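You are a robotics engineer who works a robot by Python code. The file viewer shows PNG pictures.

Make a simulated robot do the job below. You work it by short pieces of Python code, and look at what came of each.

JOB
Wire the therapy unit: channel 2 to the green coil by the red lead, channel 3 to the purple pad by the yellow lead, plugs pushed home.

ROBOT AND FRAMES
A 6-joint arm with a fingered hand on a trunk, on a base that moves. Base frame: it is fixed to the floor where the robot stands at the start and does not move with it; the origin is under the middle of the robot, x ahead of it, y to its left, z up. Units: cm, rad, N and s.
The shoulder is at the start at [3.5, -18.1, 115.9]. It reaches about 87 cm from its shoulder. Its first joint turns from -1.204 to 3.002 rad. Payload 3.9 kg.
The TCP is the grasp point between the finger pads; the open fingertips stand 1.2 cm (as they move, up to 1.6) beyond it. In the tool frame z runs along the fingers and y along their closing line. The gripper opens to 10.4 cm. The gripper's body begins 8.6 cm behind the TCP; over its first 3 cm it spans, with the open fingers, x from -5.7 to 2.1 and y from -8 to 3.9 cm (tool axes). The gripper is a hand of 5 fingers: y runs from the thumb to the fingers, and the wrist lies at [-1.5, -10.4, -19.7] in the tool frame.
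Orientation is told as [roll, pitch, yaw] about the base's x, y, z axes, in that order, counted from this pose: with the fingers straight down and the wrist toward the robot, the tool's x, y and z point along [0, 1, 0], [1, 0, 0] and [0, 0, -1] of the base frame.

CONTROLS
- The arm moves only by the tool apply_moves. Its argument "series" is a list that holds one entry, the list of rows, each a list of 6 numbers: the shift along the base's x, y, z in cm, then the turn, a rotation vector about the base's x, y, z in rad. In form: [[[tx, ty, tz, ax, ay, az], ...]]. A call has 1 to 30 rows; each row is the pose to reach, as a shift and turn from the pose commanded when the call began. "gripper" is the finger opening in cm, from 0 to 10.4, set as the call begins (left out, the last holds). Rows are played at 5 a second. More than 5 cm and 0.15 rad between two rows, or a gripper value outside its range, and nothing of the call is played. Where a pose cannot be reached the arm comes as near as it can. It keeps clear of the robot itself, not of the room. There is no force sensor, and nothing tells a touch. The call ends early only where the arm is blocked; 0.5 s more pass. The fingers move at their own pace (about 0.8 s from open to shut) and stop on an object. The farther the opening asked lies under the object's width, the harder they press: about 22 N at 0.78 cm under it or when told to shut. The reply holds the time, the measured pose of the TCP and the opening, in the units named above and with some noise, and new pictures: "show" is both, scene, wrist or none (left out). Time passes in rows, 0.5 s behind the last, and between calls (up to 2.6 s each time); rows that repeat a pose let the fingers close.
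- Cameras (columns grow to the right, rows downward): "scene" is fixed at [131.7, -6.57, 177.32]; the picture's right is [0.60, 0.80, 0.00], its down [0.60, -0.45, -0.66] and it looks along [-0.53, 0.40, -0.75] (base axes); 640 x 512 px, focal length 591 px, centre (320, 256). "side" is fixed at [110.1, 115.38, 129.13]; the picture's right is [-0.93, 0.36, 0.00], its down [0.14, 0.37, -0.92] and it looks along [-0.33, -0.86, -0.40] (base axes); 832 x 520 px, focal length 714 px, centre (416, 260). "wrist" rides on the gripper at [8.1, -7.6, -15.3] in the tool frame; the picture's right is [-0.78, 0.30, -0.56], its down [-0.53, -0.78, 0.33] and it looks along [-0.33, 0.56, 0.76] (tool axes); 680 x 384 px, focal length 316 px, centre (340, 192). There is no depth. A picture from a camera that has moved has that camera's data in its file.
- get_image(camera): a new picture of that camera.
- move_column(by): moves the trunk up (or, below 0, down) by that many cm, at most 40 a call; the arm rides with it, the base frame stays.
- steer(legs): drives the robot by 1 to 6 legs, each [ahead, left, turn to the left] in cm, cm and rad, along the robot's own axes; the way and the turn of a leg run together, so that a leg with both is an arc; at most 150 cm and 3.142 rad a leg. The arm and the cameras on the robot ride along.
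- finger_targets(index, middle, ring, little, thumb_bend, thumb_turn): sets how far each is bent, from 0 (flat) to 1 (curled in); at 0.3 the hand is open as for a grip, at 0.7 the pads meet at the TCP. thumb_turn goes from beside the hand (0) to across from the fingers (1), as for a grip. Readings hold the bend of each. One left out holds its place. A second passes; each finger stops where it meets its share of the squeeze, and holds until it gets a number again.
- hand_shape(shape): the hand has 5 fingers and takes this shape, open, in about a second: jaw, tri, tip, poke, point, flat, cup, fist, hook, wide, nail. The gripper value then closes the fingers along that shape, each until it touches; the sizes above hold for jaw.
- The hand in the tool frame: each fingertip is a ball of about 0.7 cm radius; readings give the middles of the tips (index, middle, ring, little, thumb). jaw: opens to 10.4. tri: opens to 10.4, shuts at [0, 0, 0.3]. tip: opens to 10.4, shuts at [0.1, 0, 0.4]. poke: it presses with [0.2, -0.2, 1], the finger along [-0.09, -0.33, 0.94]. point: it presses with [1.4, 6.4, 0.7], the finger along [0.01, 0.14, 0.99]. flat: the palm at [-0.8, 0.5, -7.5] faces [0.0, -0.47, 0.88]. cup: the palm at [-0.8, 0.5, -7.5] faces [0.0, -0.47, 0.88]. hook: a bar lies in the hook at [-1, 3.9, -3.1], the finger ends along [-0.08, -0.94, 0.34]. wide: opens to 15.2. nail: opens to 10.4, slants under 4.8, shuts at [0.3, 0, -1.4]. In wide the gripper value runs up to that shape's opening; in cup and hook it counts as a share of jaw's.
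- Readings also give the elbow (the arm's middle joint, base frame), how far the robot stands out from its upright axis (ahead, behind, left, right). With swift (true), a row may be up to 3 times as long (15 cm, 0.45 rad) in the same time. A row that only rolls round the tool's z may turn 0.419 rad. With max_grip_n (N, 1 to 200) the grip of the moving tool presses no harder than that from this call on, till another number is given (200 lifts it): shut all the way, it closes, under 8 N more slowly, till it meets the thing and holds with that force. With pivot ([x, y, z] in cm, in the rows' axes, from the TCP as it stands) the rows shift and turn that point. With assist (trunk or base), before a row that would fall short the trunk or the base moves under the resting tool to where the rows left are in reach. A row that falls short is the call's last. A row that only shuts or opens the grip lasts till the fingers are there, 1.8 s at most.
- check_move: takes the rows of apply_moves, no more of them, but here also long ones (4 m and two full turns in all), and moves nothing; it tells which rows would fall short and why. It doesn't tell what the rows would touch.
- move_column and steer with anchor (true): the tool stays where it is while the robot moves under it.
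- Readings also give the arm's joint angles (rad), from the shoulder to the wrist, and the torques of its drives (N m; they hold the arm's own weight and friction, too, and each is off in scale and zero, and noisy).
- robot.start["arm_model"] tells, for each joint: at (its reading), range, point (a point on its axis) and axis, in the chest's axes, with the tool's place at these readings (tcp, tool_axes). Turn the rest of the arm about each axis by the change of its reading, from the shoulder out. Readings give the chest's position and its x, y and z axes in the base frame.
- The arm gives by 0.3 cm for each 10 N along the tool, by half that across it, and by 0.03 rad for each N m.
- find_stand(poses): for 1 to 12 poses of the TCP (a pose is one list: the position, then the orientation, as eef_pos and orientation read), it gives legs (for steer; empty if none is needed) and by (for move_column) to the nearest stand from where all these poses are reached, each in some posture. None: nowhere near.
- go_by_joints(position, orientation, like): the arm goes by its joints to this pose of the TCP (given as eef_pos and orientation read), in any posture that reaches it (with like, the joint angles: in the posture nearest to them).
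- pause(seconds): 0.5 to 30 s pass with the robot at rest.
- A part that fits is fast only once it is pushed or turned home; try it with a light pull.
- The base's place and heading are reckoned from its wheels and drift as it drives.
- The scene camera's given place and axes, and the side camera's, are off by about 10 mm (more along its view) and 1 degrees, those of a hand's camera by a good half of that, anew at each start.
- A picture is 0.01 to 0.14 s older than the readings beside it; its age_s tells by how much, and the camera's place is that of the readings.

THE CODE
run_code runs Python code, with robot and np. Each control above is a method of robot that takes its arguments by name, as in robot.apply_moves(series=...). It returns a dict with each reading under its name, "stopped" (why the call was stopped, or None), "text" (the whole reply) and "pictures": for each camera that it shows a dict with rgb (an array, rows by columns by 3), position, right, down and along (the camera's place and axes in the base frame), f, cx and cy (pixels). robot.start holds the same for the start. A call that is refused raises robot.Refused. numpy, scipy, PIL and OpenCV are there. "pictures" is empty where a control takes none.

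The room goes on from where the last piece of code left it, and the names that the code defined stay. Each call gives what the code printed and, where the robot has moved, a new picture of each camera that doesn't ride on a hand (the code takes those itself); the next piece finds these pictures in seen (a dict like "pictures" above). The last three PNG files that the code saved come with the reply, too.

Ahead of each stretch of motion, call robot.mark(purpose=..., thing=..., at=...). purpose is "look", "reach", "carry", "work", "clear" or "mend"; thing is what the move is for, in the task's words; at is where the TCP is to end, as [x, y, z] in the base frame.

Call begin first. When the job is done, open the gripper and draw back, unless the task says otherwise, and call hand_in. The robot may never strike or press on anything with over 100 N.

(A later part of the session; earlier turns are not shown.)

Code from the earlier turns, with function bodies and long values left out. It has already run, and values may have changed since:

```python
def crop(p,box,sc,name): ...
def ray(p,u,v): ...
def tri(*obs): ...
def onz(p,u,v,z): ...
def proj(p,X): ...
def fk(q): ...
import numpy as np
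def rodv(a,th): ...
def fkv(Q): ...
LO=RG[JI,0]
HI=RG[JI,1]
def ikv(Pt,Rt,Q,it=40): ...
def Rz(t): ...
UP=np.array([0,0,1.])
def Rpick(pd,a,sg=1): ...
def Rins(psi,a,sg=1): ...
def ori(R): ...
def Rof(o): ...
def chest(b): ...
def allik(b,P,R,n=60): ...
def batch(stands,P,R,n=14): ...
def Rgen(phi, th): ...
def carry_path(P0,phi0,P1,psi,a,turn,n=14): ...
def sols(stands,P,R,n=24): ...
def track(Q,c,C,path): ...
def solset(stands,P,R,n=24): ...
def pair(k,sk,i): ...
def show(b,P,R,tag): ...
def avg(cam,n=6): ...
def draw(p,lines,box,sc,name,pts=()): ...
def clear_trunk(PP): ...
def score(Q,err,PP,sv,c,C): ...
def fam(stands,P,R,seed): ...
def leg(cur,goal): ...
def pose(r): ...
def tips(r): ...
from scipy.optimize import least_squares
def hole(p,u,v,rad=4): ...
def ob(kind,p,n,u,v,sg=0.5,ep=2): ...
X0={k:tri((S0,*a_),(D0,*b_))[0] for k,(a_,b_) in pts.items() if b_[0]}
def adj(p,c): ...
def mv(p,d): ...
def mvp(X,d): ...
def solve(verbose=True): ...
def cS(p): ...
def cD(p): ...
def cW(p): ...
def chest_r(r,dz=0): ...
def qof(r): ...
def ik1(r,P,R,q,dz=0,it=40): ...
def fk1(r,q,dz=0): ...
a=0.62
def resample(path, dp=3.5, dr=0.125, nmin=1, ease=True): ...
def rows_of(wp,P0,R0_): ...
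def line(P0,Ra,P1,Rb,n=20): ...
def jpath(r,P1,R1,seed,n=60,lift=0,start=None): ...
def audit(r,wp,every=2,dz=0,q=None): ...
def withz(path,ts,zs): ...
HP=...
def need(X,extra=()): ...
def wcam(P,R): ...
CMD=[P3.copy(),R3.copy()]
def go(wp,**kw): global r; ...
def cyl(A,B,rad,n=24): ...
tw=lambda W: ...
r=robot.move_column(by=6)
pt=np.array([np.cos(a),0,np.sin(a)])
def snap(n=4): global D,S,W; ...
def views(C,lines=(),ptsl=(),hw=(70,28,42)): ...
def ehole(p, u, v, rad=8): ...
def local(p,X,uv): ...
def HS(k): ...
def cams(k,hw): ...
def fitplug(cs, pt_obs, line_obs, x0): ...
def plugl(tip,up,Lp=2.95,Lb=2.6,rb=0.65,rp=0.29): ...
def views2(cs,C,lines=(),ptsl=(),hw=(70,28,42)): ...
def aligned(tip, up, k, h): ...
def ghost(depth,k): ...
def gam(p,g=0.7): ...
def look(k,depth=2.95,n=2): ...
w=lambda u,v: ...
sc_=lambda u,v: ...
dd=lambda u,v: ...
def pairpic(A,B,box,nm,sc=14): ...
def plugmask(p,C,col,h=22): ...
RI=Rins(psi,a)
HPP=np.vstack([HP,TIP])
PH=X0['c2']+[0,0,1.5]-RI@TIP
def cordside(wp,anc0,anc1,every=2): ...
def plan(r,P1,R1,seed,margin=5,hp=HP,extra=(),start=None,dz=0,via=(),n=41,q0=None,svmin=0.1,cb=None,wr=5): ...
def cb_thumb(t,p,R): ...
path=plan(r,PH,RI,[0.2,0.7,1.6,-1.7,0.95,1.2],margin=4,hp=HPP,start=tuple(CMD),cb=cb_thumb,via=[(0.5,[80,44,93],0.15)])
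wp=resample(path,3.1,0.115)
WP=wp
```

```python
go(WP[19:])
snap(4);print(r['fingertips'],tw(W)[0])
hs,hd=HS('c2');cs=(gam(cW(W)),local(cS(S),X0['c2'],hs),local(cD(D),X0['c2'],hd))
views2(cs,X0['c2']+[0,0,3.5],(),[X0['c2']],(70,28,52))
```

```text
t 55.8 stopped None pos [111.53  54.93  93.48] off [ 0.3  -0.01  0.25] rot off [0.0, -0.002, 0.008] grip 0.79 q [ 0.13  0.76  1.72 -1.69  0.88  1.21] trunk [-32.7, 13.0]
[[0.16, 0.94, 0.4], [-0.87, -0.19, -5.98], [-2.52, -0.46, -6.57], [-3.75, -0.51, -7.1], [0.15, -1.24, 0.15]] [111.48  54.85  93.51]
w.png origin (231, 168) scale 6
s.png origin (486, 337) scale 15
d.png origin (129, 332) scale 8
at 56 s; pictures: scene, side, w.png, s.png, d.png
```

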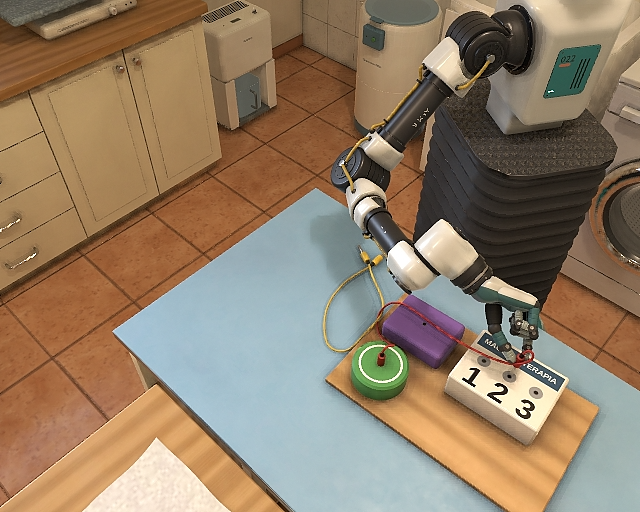

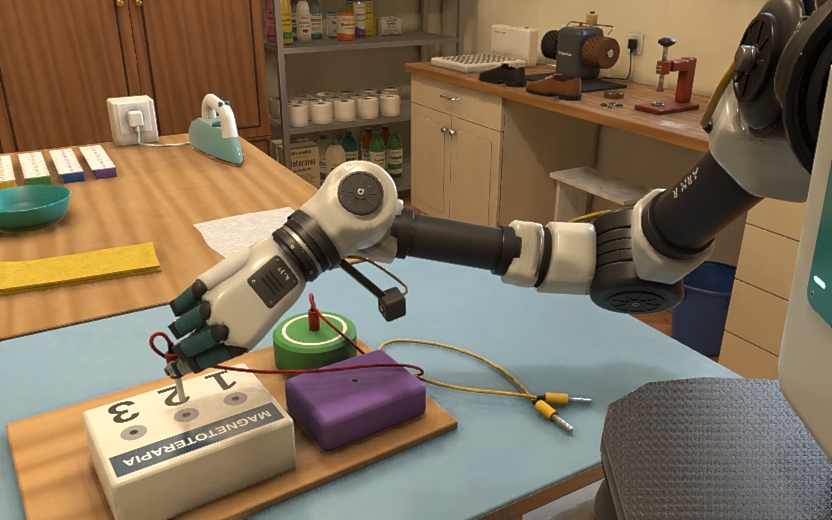

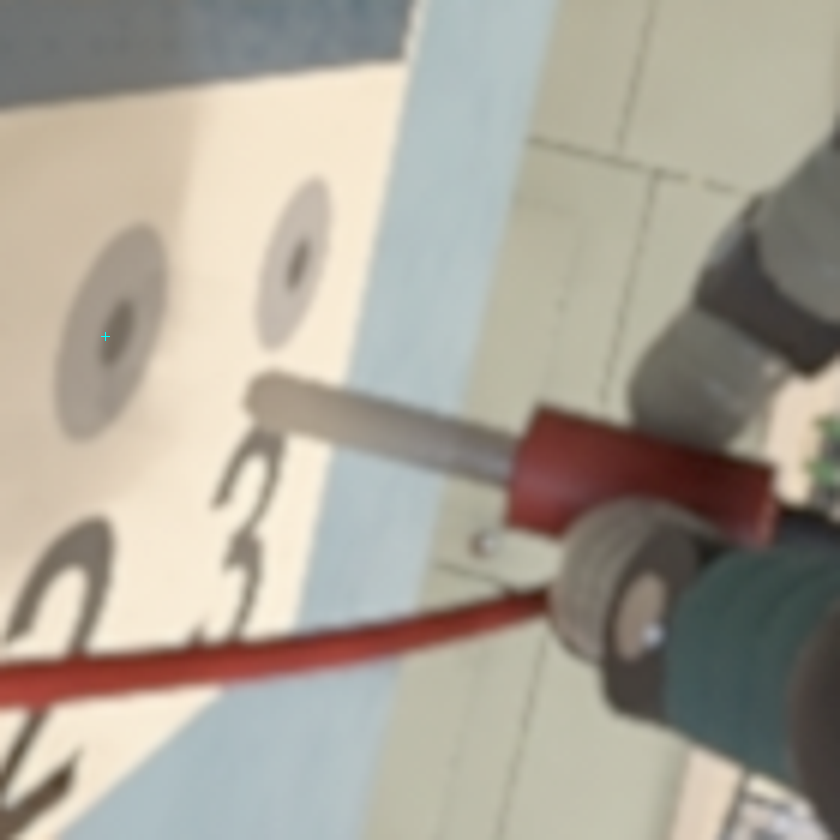

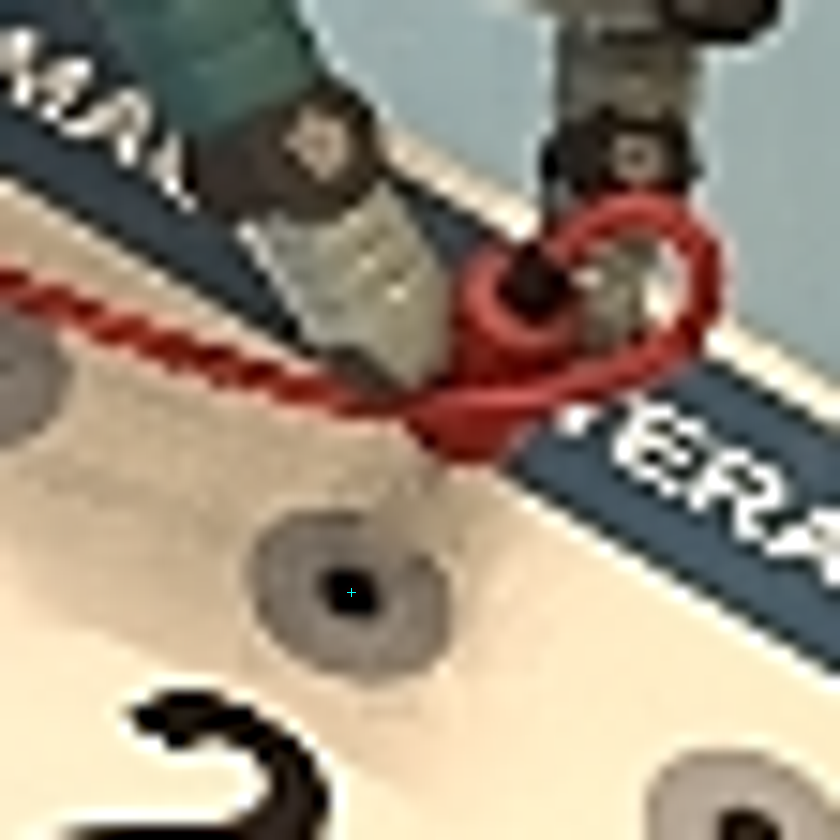

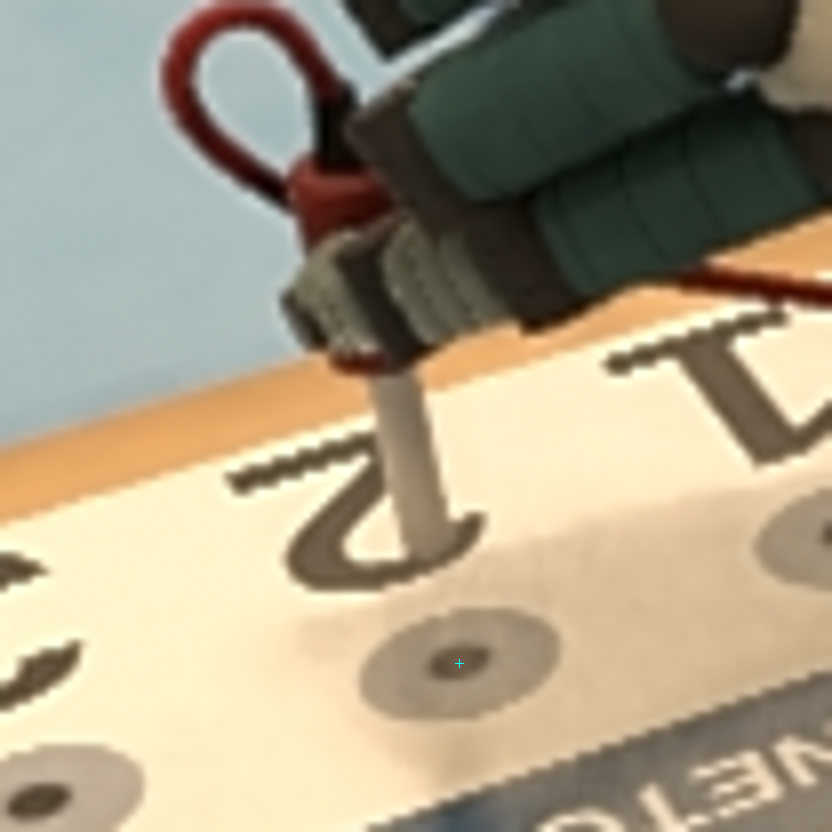

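```python
w=lambda u,v:(231+u/6,168+v/6);sc_=lambda u,v:(486+u/15,337+v/15);dd=lambda u,v:(129+u/8,332+v/8)
cs=cams('c2',w(116,333))
tip,up=fitplug(cs,[(0,0.3,*w(272,399),0.4),(0,2.95,*w(527,468),0.4),(2,0.3,*dd(427,545),0.4),(2,5.55,*dd(345,178),0.5),(1,5.55,*sc_(525,302),0.4),(1,2.95,*sc_(470,418),0.5)],[(2,*dd(395,380),0.3)],X0['c2']+[0,0,1.6])
print('tip-hole',tip-X0['c2'],'axis',up.round(3).tolist())
Pa,Ra=aligned(tip,up,'c2',0.35);print(Pa-CMD[0])
assert np.linalg.norm((tip-X0['c2'])[:2])<0.8 and up[2]>0.995
robot.mark(purpose='carry',thing='second plug of the red lead to channel 2',at=Pa.tolist())
go([(Pa+[0,0,0.8],Ra),(Pa+[0,0,0.25],Ra),(Pa,Ra)])
snap(4)
cs=(gam(cW(W)),local(cS(S),X0['c2'],hs),local(cD(D),X0['c2'],hd))
views2(cs,X0['c2']+[0,0,2],plugl(X0['c2']+[0,0,0.35],UP),[X0['c2']],(46,24,42))
```

```text
res [ 0.4  -0.68  0.19 -1.22 -0.45  1.87 -0.51  0.73 -0.13  0.03  1.61 -0.28  1.27]
tip-hole [ 0.14 -0.22  1.44] axis [0.056, 0.008, 0.998]
[-0.42  0.18 -1.1 ]
t 56.7 stopped None pos [110.95  55.02  92.28] off [ 0.14 -0.1   0.16] rot off [0.005, -0.003, 0.004] grip 0.79 q [ 0.07  0.75  1.71 -1.6   0.79  1.09] trunk [-32.7, 13.0]
w.png origin (249, 195) scale 9
s.png origin (488, 346) scale 18
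d.png origin (141, 355) scale 10
at 57 s; pictures: scene, side, w.png, s.png, d.png
```

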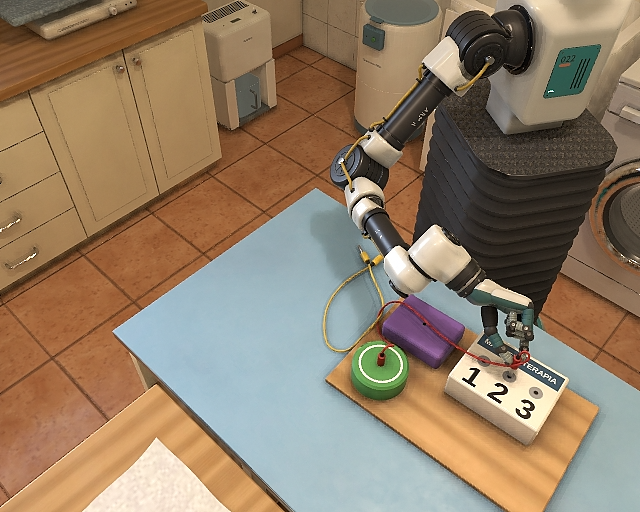

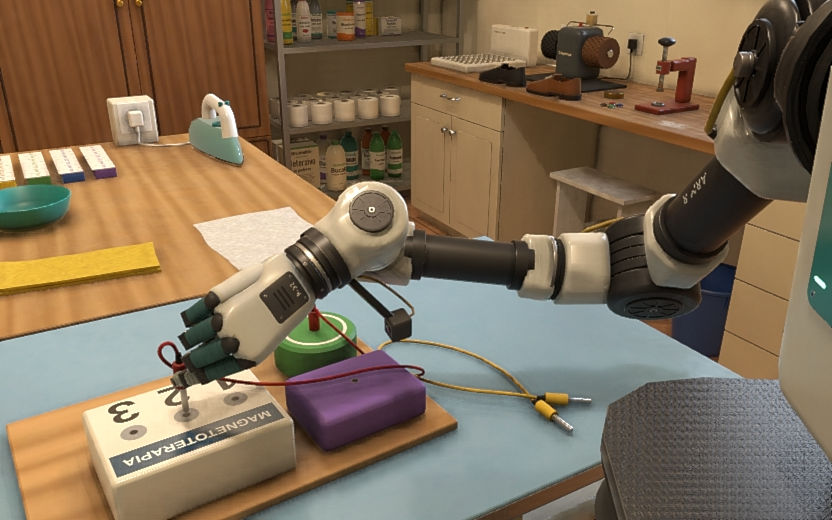

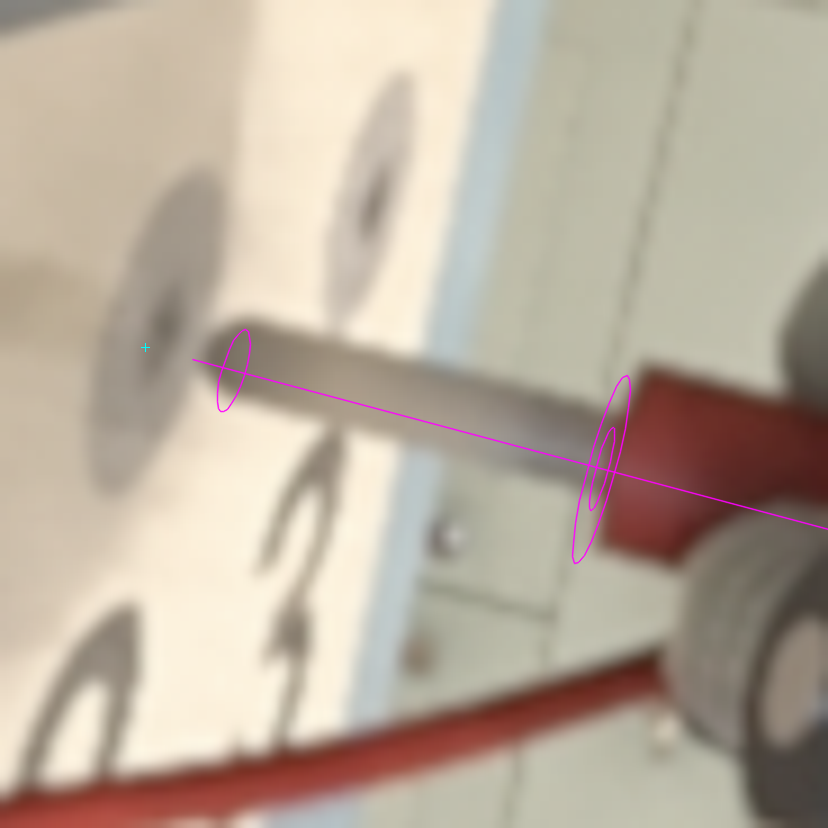

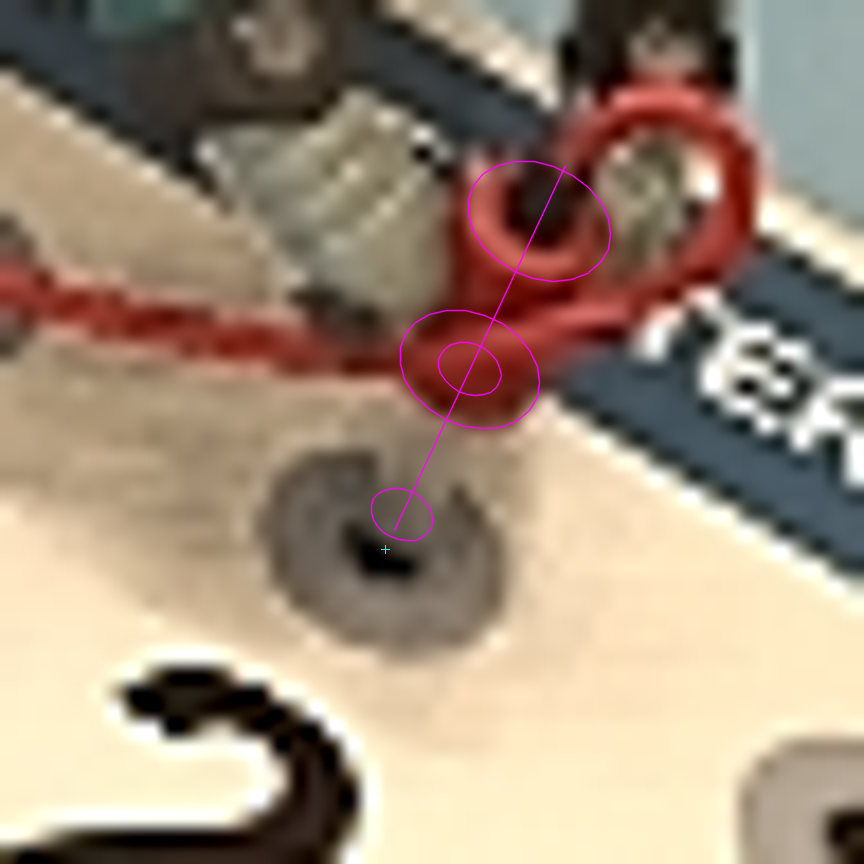

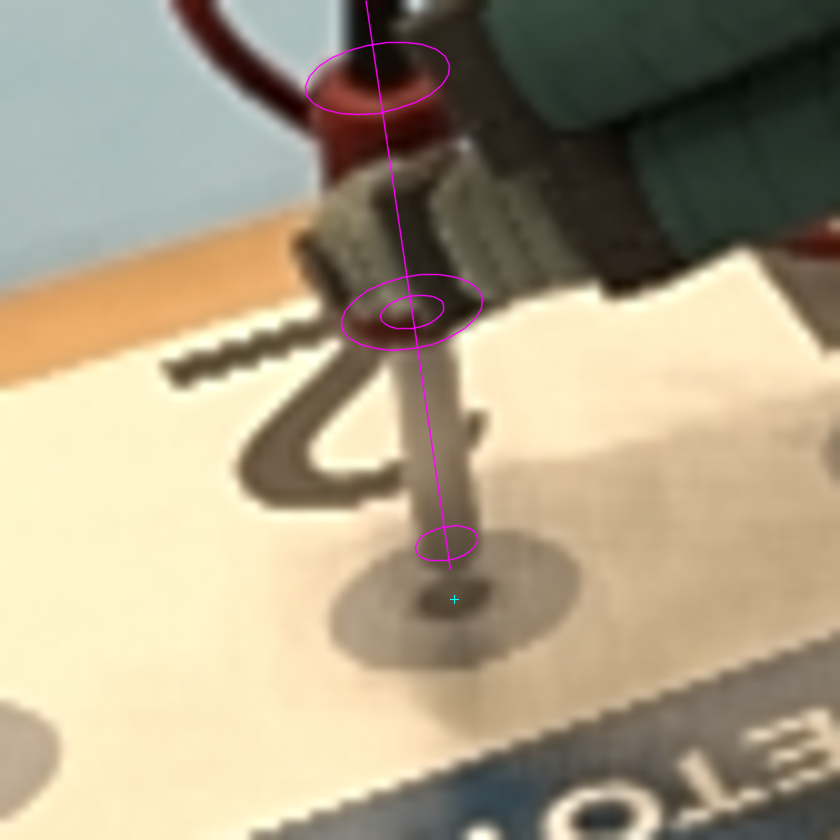

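```python
w=lambda u,v:(249+u/9,195+v/9);sc_=lambda u,v:(488+u/18,346+v/18);dd=lambda u,v:(141+u/10,355+v/10)
cs=cams('c2',w(165,333))
tip,up=fitplug(cs,[(0,0.3,*w(245,359),0.4),(0,2.95,*w(625,455),0.4),(2,0.3,*dd(449,540),0.4),(2,5.5,*dd(378,90),0.5),(1,5.5,*sc_(535,222),0.4)],[(2,*dd(424,355),0.3)],X0['c2']+[0,0,0.4])
print('tip-hole',tip-X0['c2'],'axis',up.round(3).tolist())
assert np.linalg.norm((tip-X0['c2'])[:2])<0.2
Pe=CMD[0]-(tip-X0['c2']);Re=CMD[1].copy()
robot.mark(purpose='work',thing='push the red plug into channel 2',at=(Pe-[0,0,3.2]).tolist())
tq0=np.array(r['joint torques'])
go([(Pe+[0,0,z],Re) for z in (0.15,-0.2,-0.6,-1.1,-1.5,-1.8)])
print(np.array(r['joint torques'])-tq0,r['fingertips'])
def look(k,depth=2.95,n=2,hw=(56,24,42),zc=1.8):
    snap(n);hs,hd=HS(k);cs=(gam(cW(W)),local(cS(S),X0[k],hs),local(cD(D),X0[k],hd))
    views2(cs,X0[k]+[0,0,zc],ghost(depth,k),[X0[k]],hw)
look('c2',1.8)
```

```text
res [-0.08  0.4  -0.06 -0.5  -0.54 -0.45 -0.57  0.19 -0.3   0.05  0.57]
tip-hole [-0.05 -0.03  0.32] axis [0.007, 0.012, 1.0]
t 58.4 stopped None pos [111.01  55.08  90.23] off [ 0.15 -0.07  0.23] rot off [0.005, -0.005, 0.005] grip 0.8 q [ 0.05  0.71  1.67 -1.59  0.78  1.02] trunk [-32.7, 13.0]
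[-1.96 -0.54 -0.16 -1.4  -0.46  0.21  0.03] [[0.16, 0.94, 0.4], [-0.87, -0.19, -5.98], [-2.52, -0.46, -6.57], [-3.75, -0.51, -7.1], [-0.02, -1.2, 0.22]]
w.png origin (268, 194) scale 8
s.png origin (487, 347) scale 18
d.png origin (142, 357) scale 10
at 58 s; pictures: scene, side, w.png, s.png, d.png
```

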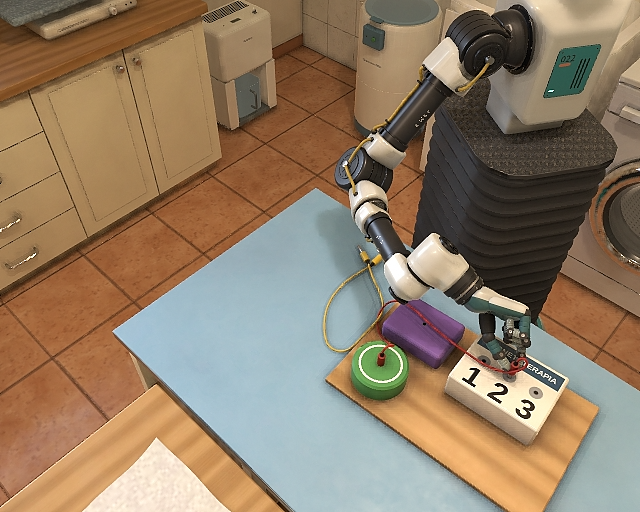

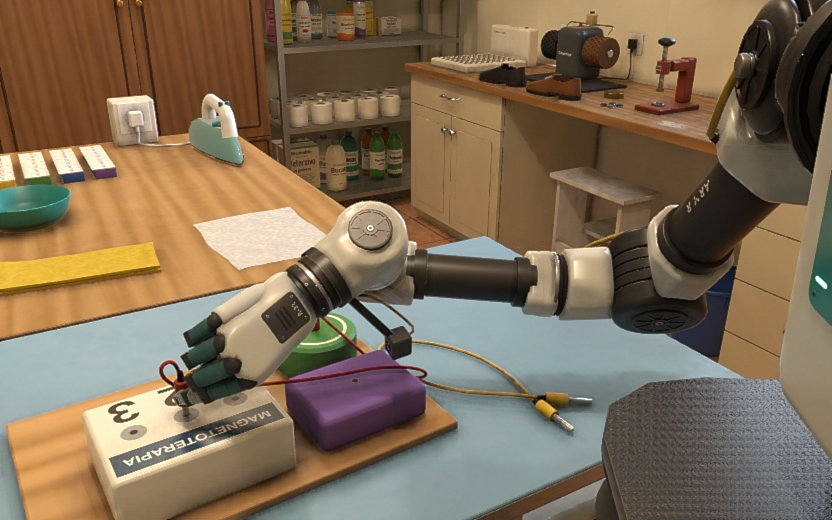

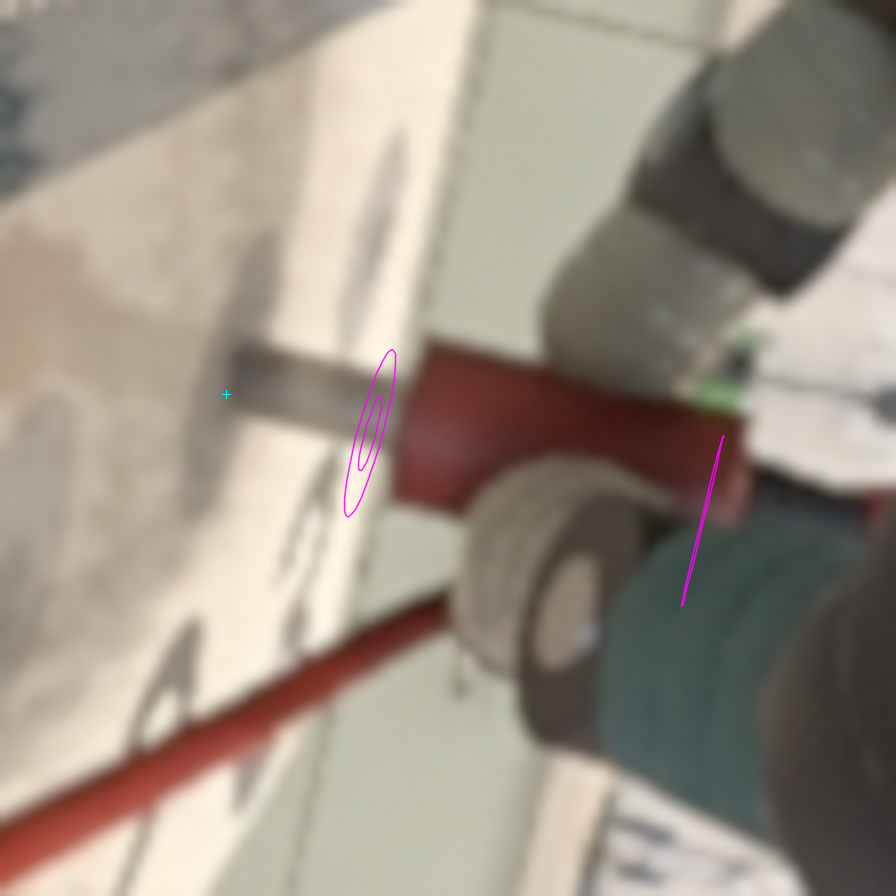

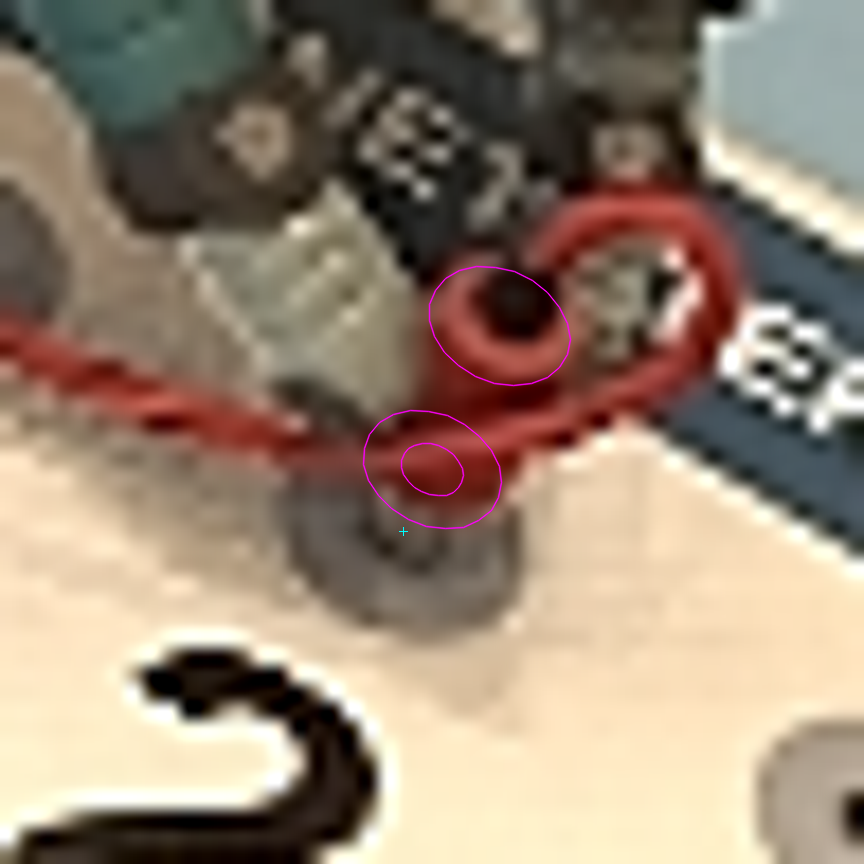

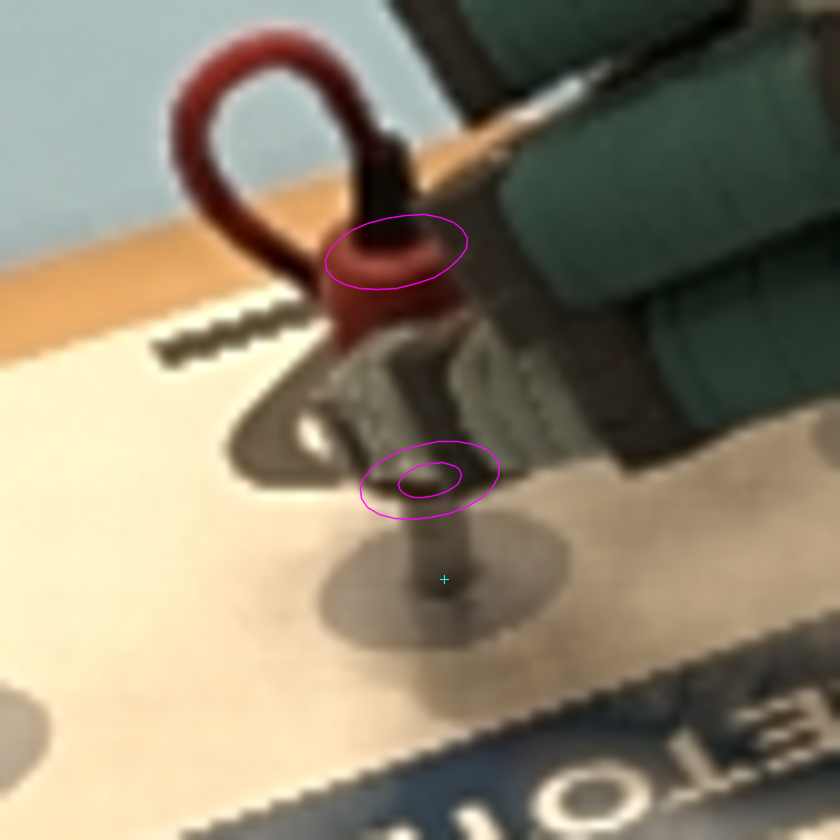

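```python
hv=Re[:,2]*[1,1,0];hv/=np.linalg.norm(hv);lv=np.cross(UP,hv)
Pd=Pe+hv*0.3
go([(Pd+[0,0,-1.85],Re)]*2,gripper=1.7)
print(r['fingertips'])
look('c2',1.8)
```

```text
t 59.4 stopped None pos [111.41  54.9   90.18] off [ 0.28 -0.11  0.23] rot off [0.004, -0.005, 0.006] grip 1.84 q [ 0.07  0.7   1.66 -1.6   0.79  1.02] trunk [-32.7, 13.0]
[[0.02, 1.62, 0.43], [-0.99, -0.27, -4.93], [-2.57, -0.69, -5.56], [-3.75, -0.75, -6.36], [-0.08, -1.83, 0.4]]
w.png origin (271, 192) scale 8
s.png origin (487, 347) scale 18
d.png origin (142, 357) scale 10
at 60 s; pictures: scene, side, w.png, s.png, d.png
```

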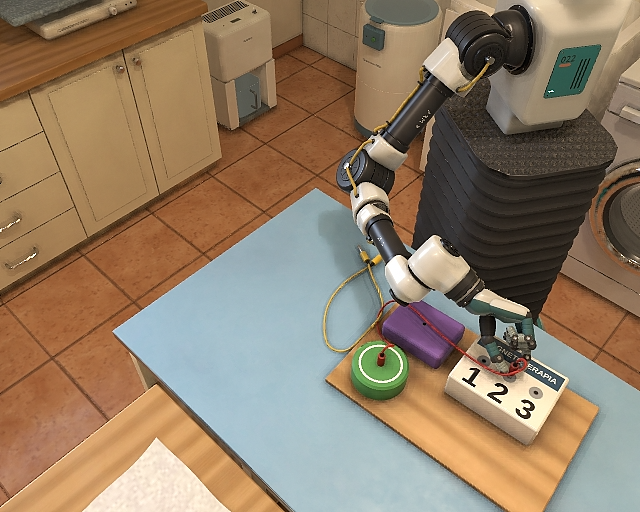

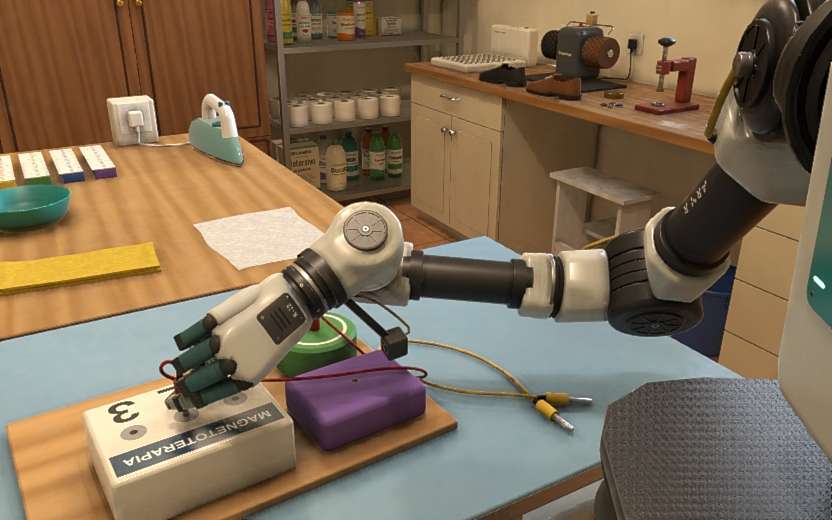

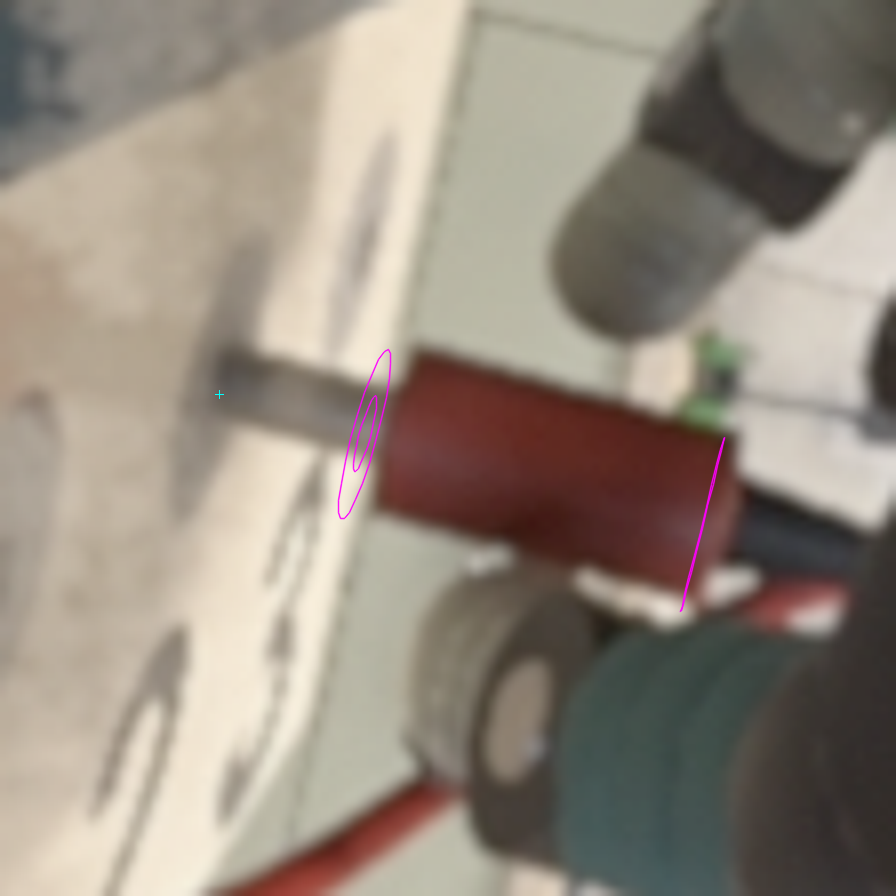

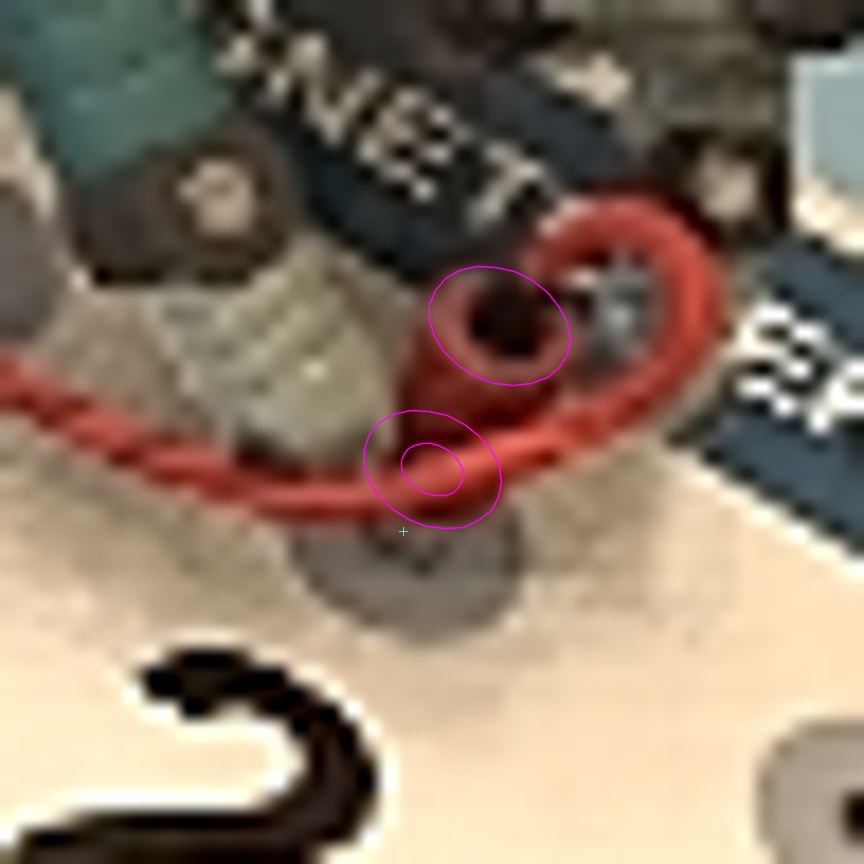

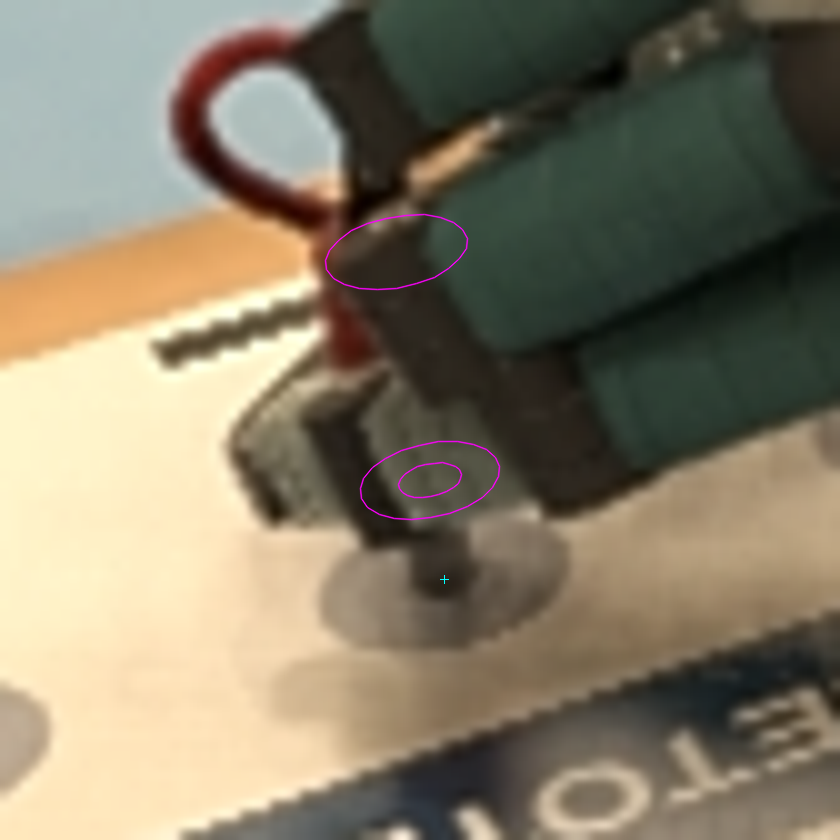

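```python
w=lambda u,v:(271+u/8,192+v/8);sc_=lambda u,v:(487+u/18,347+v/18);dd=lambda u,v:(142+u/10,357+v/10)
cs=cams('c2',w(226,388));Bh=np.array([hv,lv,UP])
x,e=tri((cs[0],*w(632,262)),(cs[2],*dd(298,452)));print('index',Bh@(x-X0['c2']),e)
x,e=tri((cs[0],*w(503,668)),(cs[1],*sc_(308,400)));print('thumb',Bh@(x-X0['c2']),e)
x,e=tri((cs[0],*w(720,515)),(cs[1],*sc_(500,325)));print('shoulder',Bh@(x-X0['c2']),e)
```

```text
index [0.22 1.97 2.72] [0.06, 0.06]
thumb [-0.16 -1.56  2.61] [0.0, 0.0]
shoulder [0.01 0.02 3.8 ] [0.03, 0.03]
at 60 s; pictures: none, as the robot has not moved
```

```python
Pc=CMD[0]+hv*0.12-lv*0.08+UP*0.3
go([(Pc,Re)])
go([(Pc,Re)]+[(Pc+[0,0,z],Re) for z in (-0.2,-0.55,-0.9,-1.25,-1.55,-1.75)],gripper=0,max_grip_n=25)
print(np.array(r['joint torques'])-tq0,r['fingertips'])
look('c2')
```

```text
t 60.2 stopped None pos [111.32  54.85  90.47] off [ 0.12 -0.04  0.22] rot off [0.004, -0.005, 0.006] grip 1.68 q [ 0.07  0.7   1.66 -1.6   0.79  1.02] trunk [-32.7, 13.0]
t 62.7 stopped None pos [111.31  54.91  89.13] off [0.11 0.02 0.63] rot off [0.004, -0.014, 0.002] grip 0.55 q [ 0.06  0.68  1.63 -1.58  0.78  0.96] trunk [-32.7, 13.0]
[-5.35 -2.19 -0.06 -3.27 -1.38  1.39  0.23] [[0.04, 0.96, 0.42], [-0.74, -0.13, -5.85], [-2.52, -0.52, -6.49], [-3.74, -0.54, -6.98], [-0.19, -1.17, 0.4]]
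w.png origin (283, 193) scale 8
s.png origin (487, 347) scale 18
d.png origin (142, 357) scale 10
at 63 s; pictures: scene, side, w.png, s.png, d.png
```

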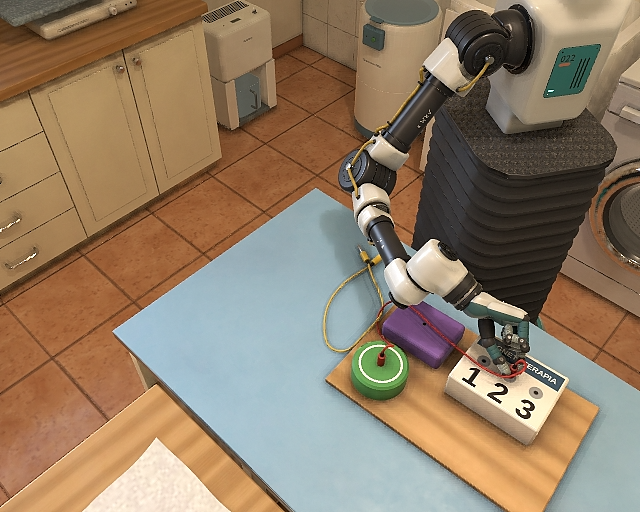

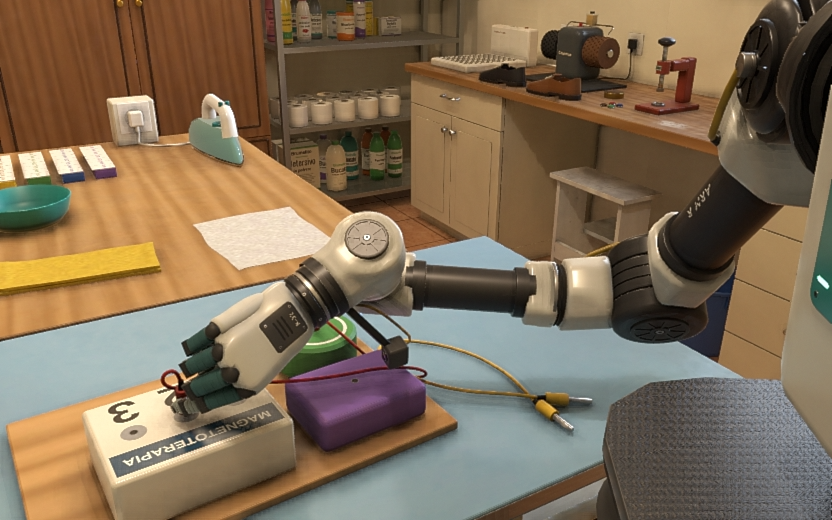

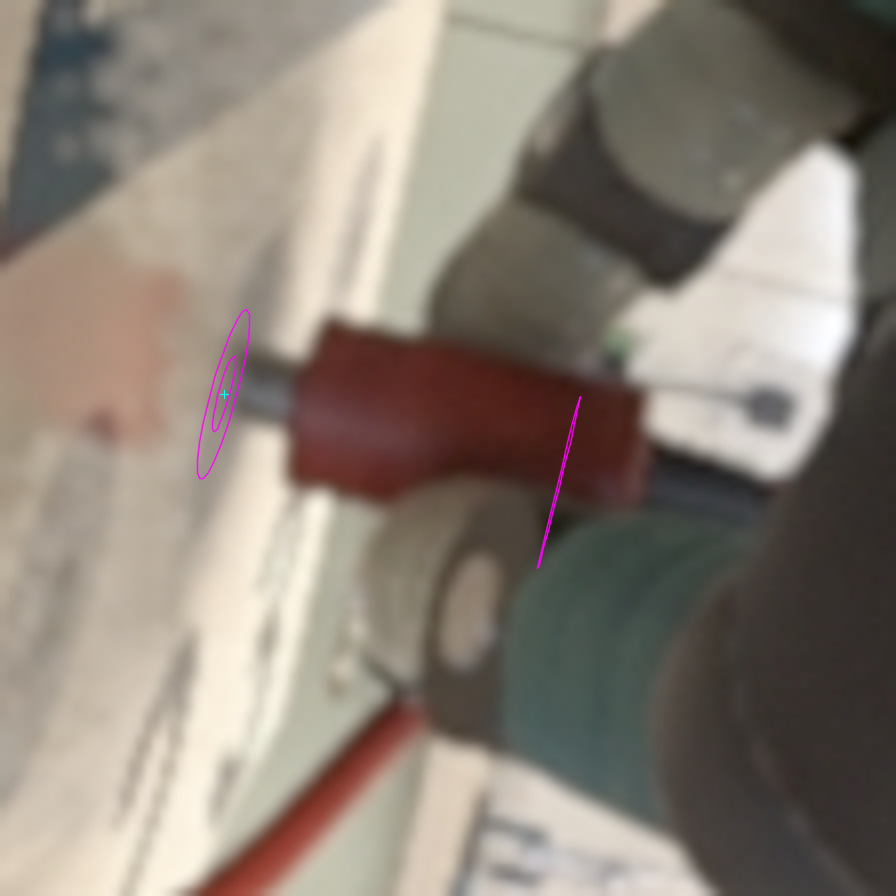

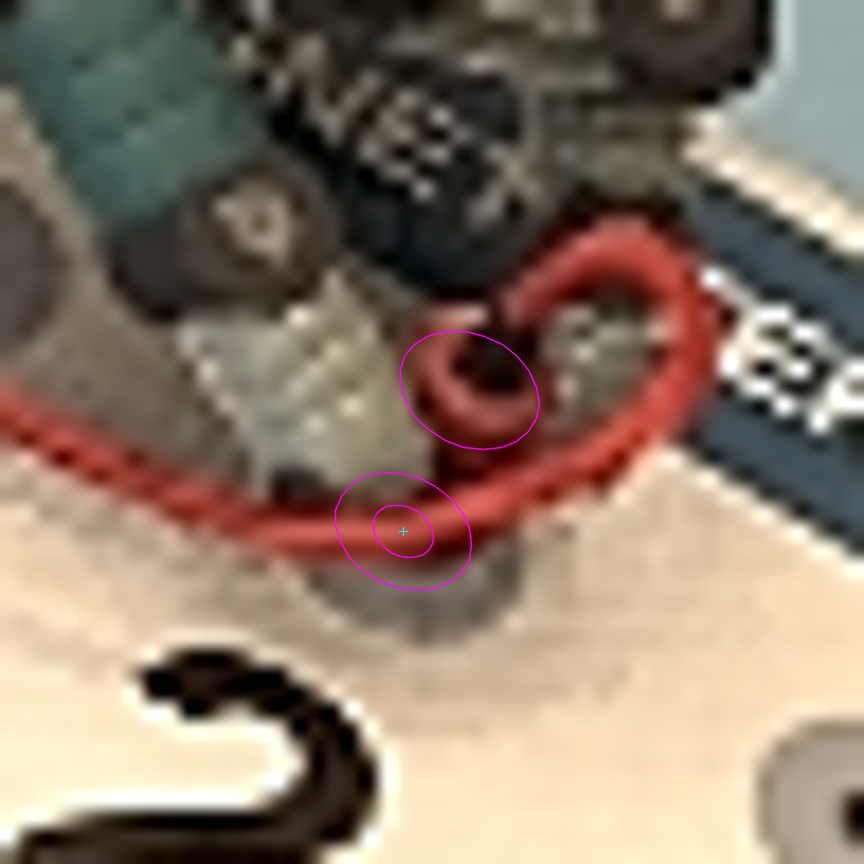

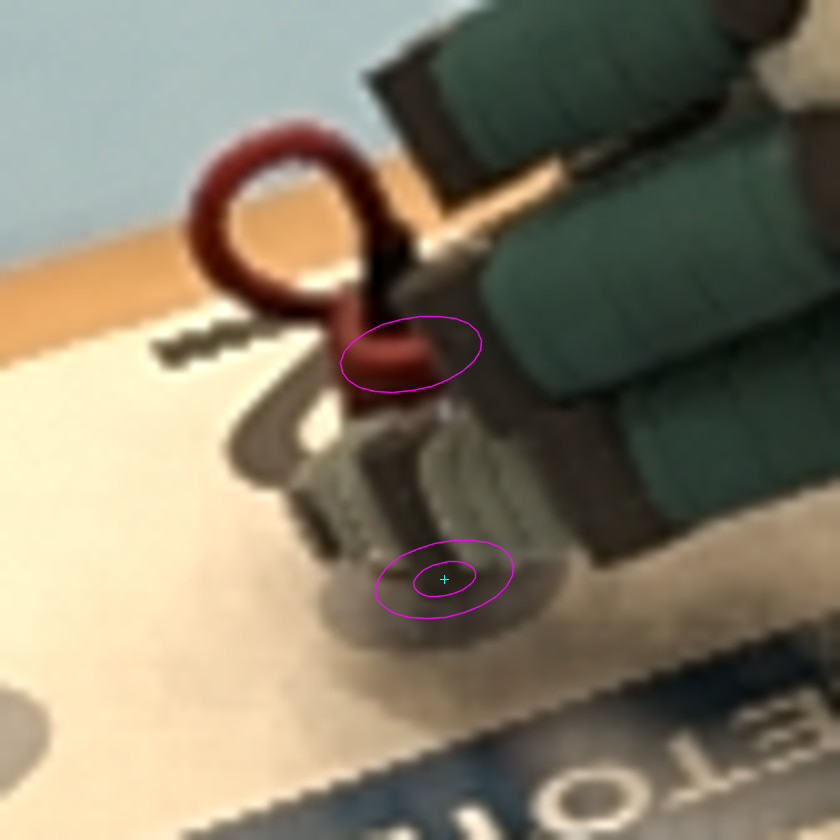

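```python
Pc=Pc-hv*0.08
go([(Pc+[0,0,z],Re) for z in (-2.0,-2.25,-2.45)])
print(np.array(r['joint torques'])-tq0,r['fingertips'])
look('c2')
```

```text
t 63.6 stopped None pos [111.38  54.94  88.73] off [0.25 0.02 0.93] rot off [0.003, -0.016, 0.002] grip 0.54 q [ 0.05  0.67  1.62 -1.57  0.78  0.94] trunk [-32.7, 13.0]
[-7.64 -2.83 -0.01 -3.8  -1.66  1.9   0.36] [[0.04, 0.96, 0.42], [-0.74, -0.13, -5.85], [-2.52, -0.52, -6.49], [-3.74, -0.54, -6.98], [-0.33, -1.13, 0.35]]
w.png origin (293, 195) scale 8
s.png origin (487, 347) scale 18
d.png origin (142, 357) scale 10
at 64 s; pictures: scene, side, w.png, s.png, d.png
```

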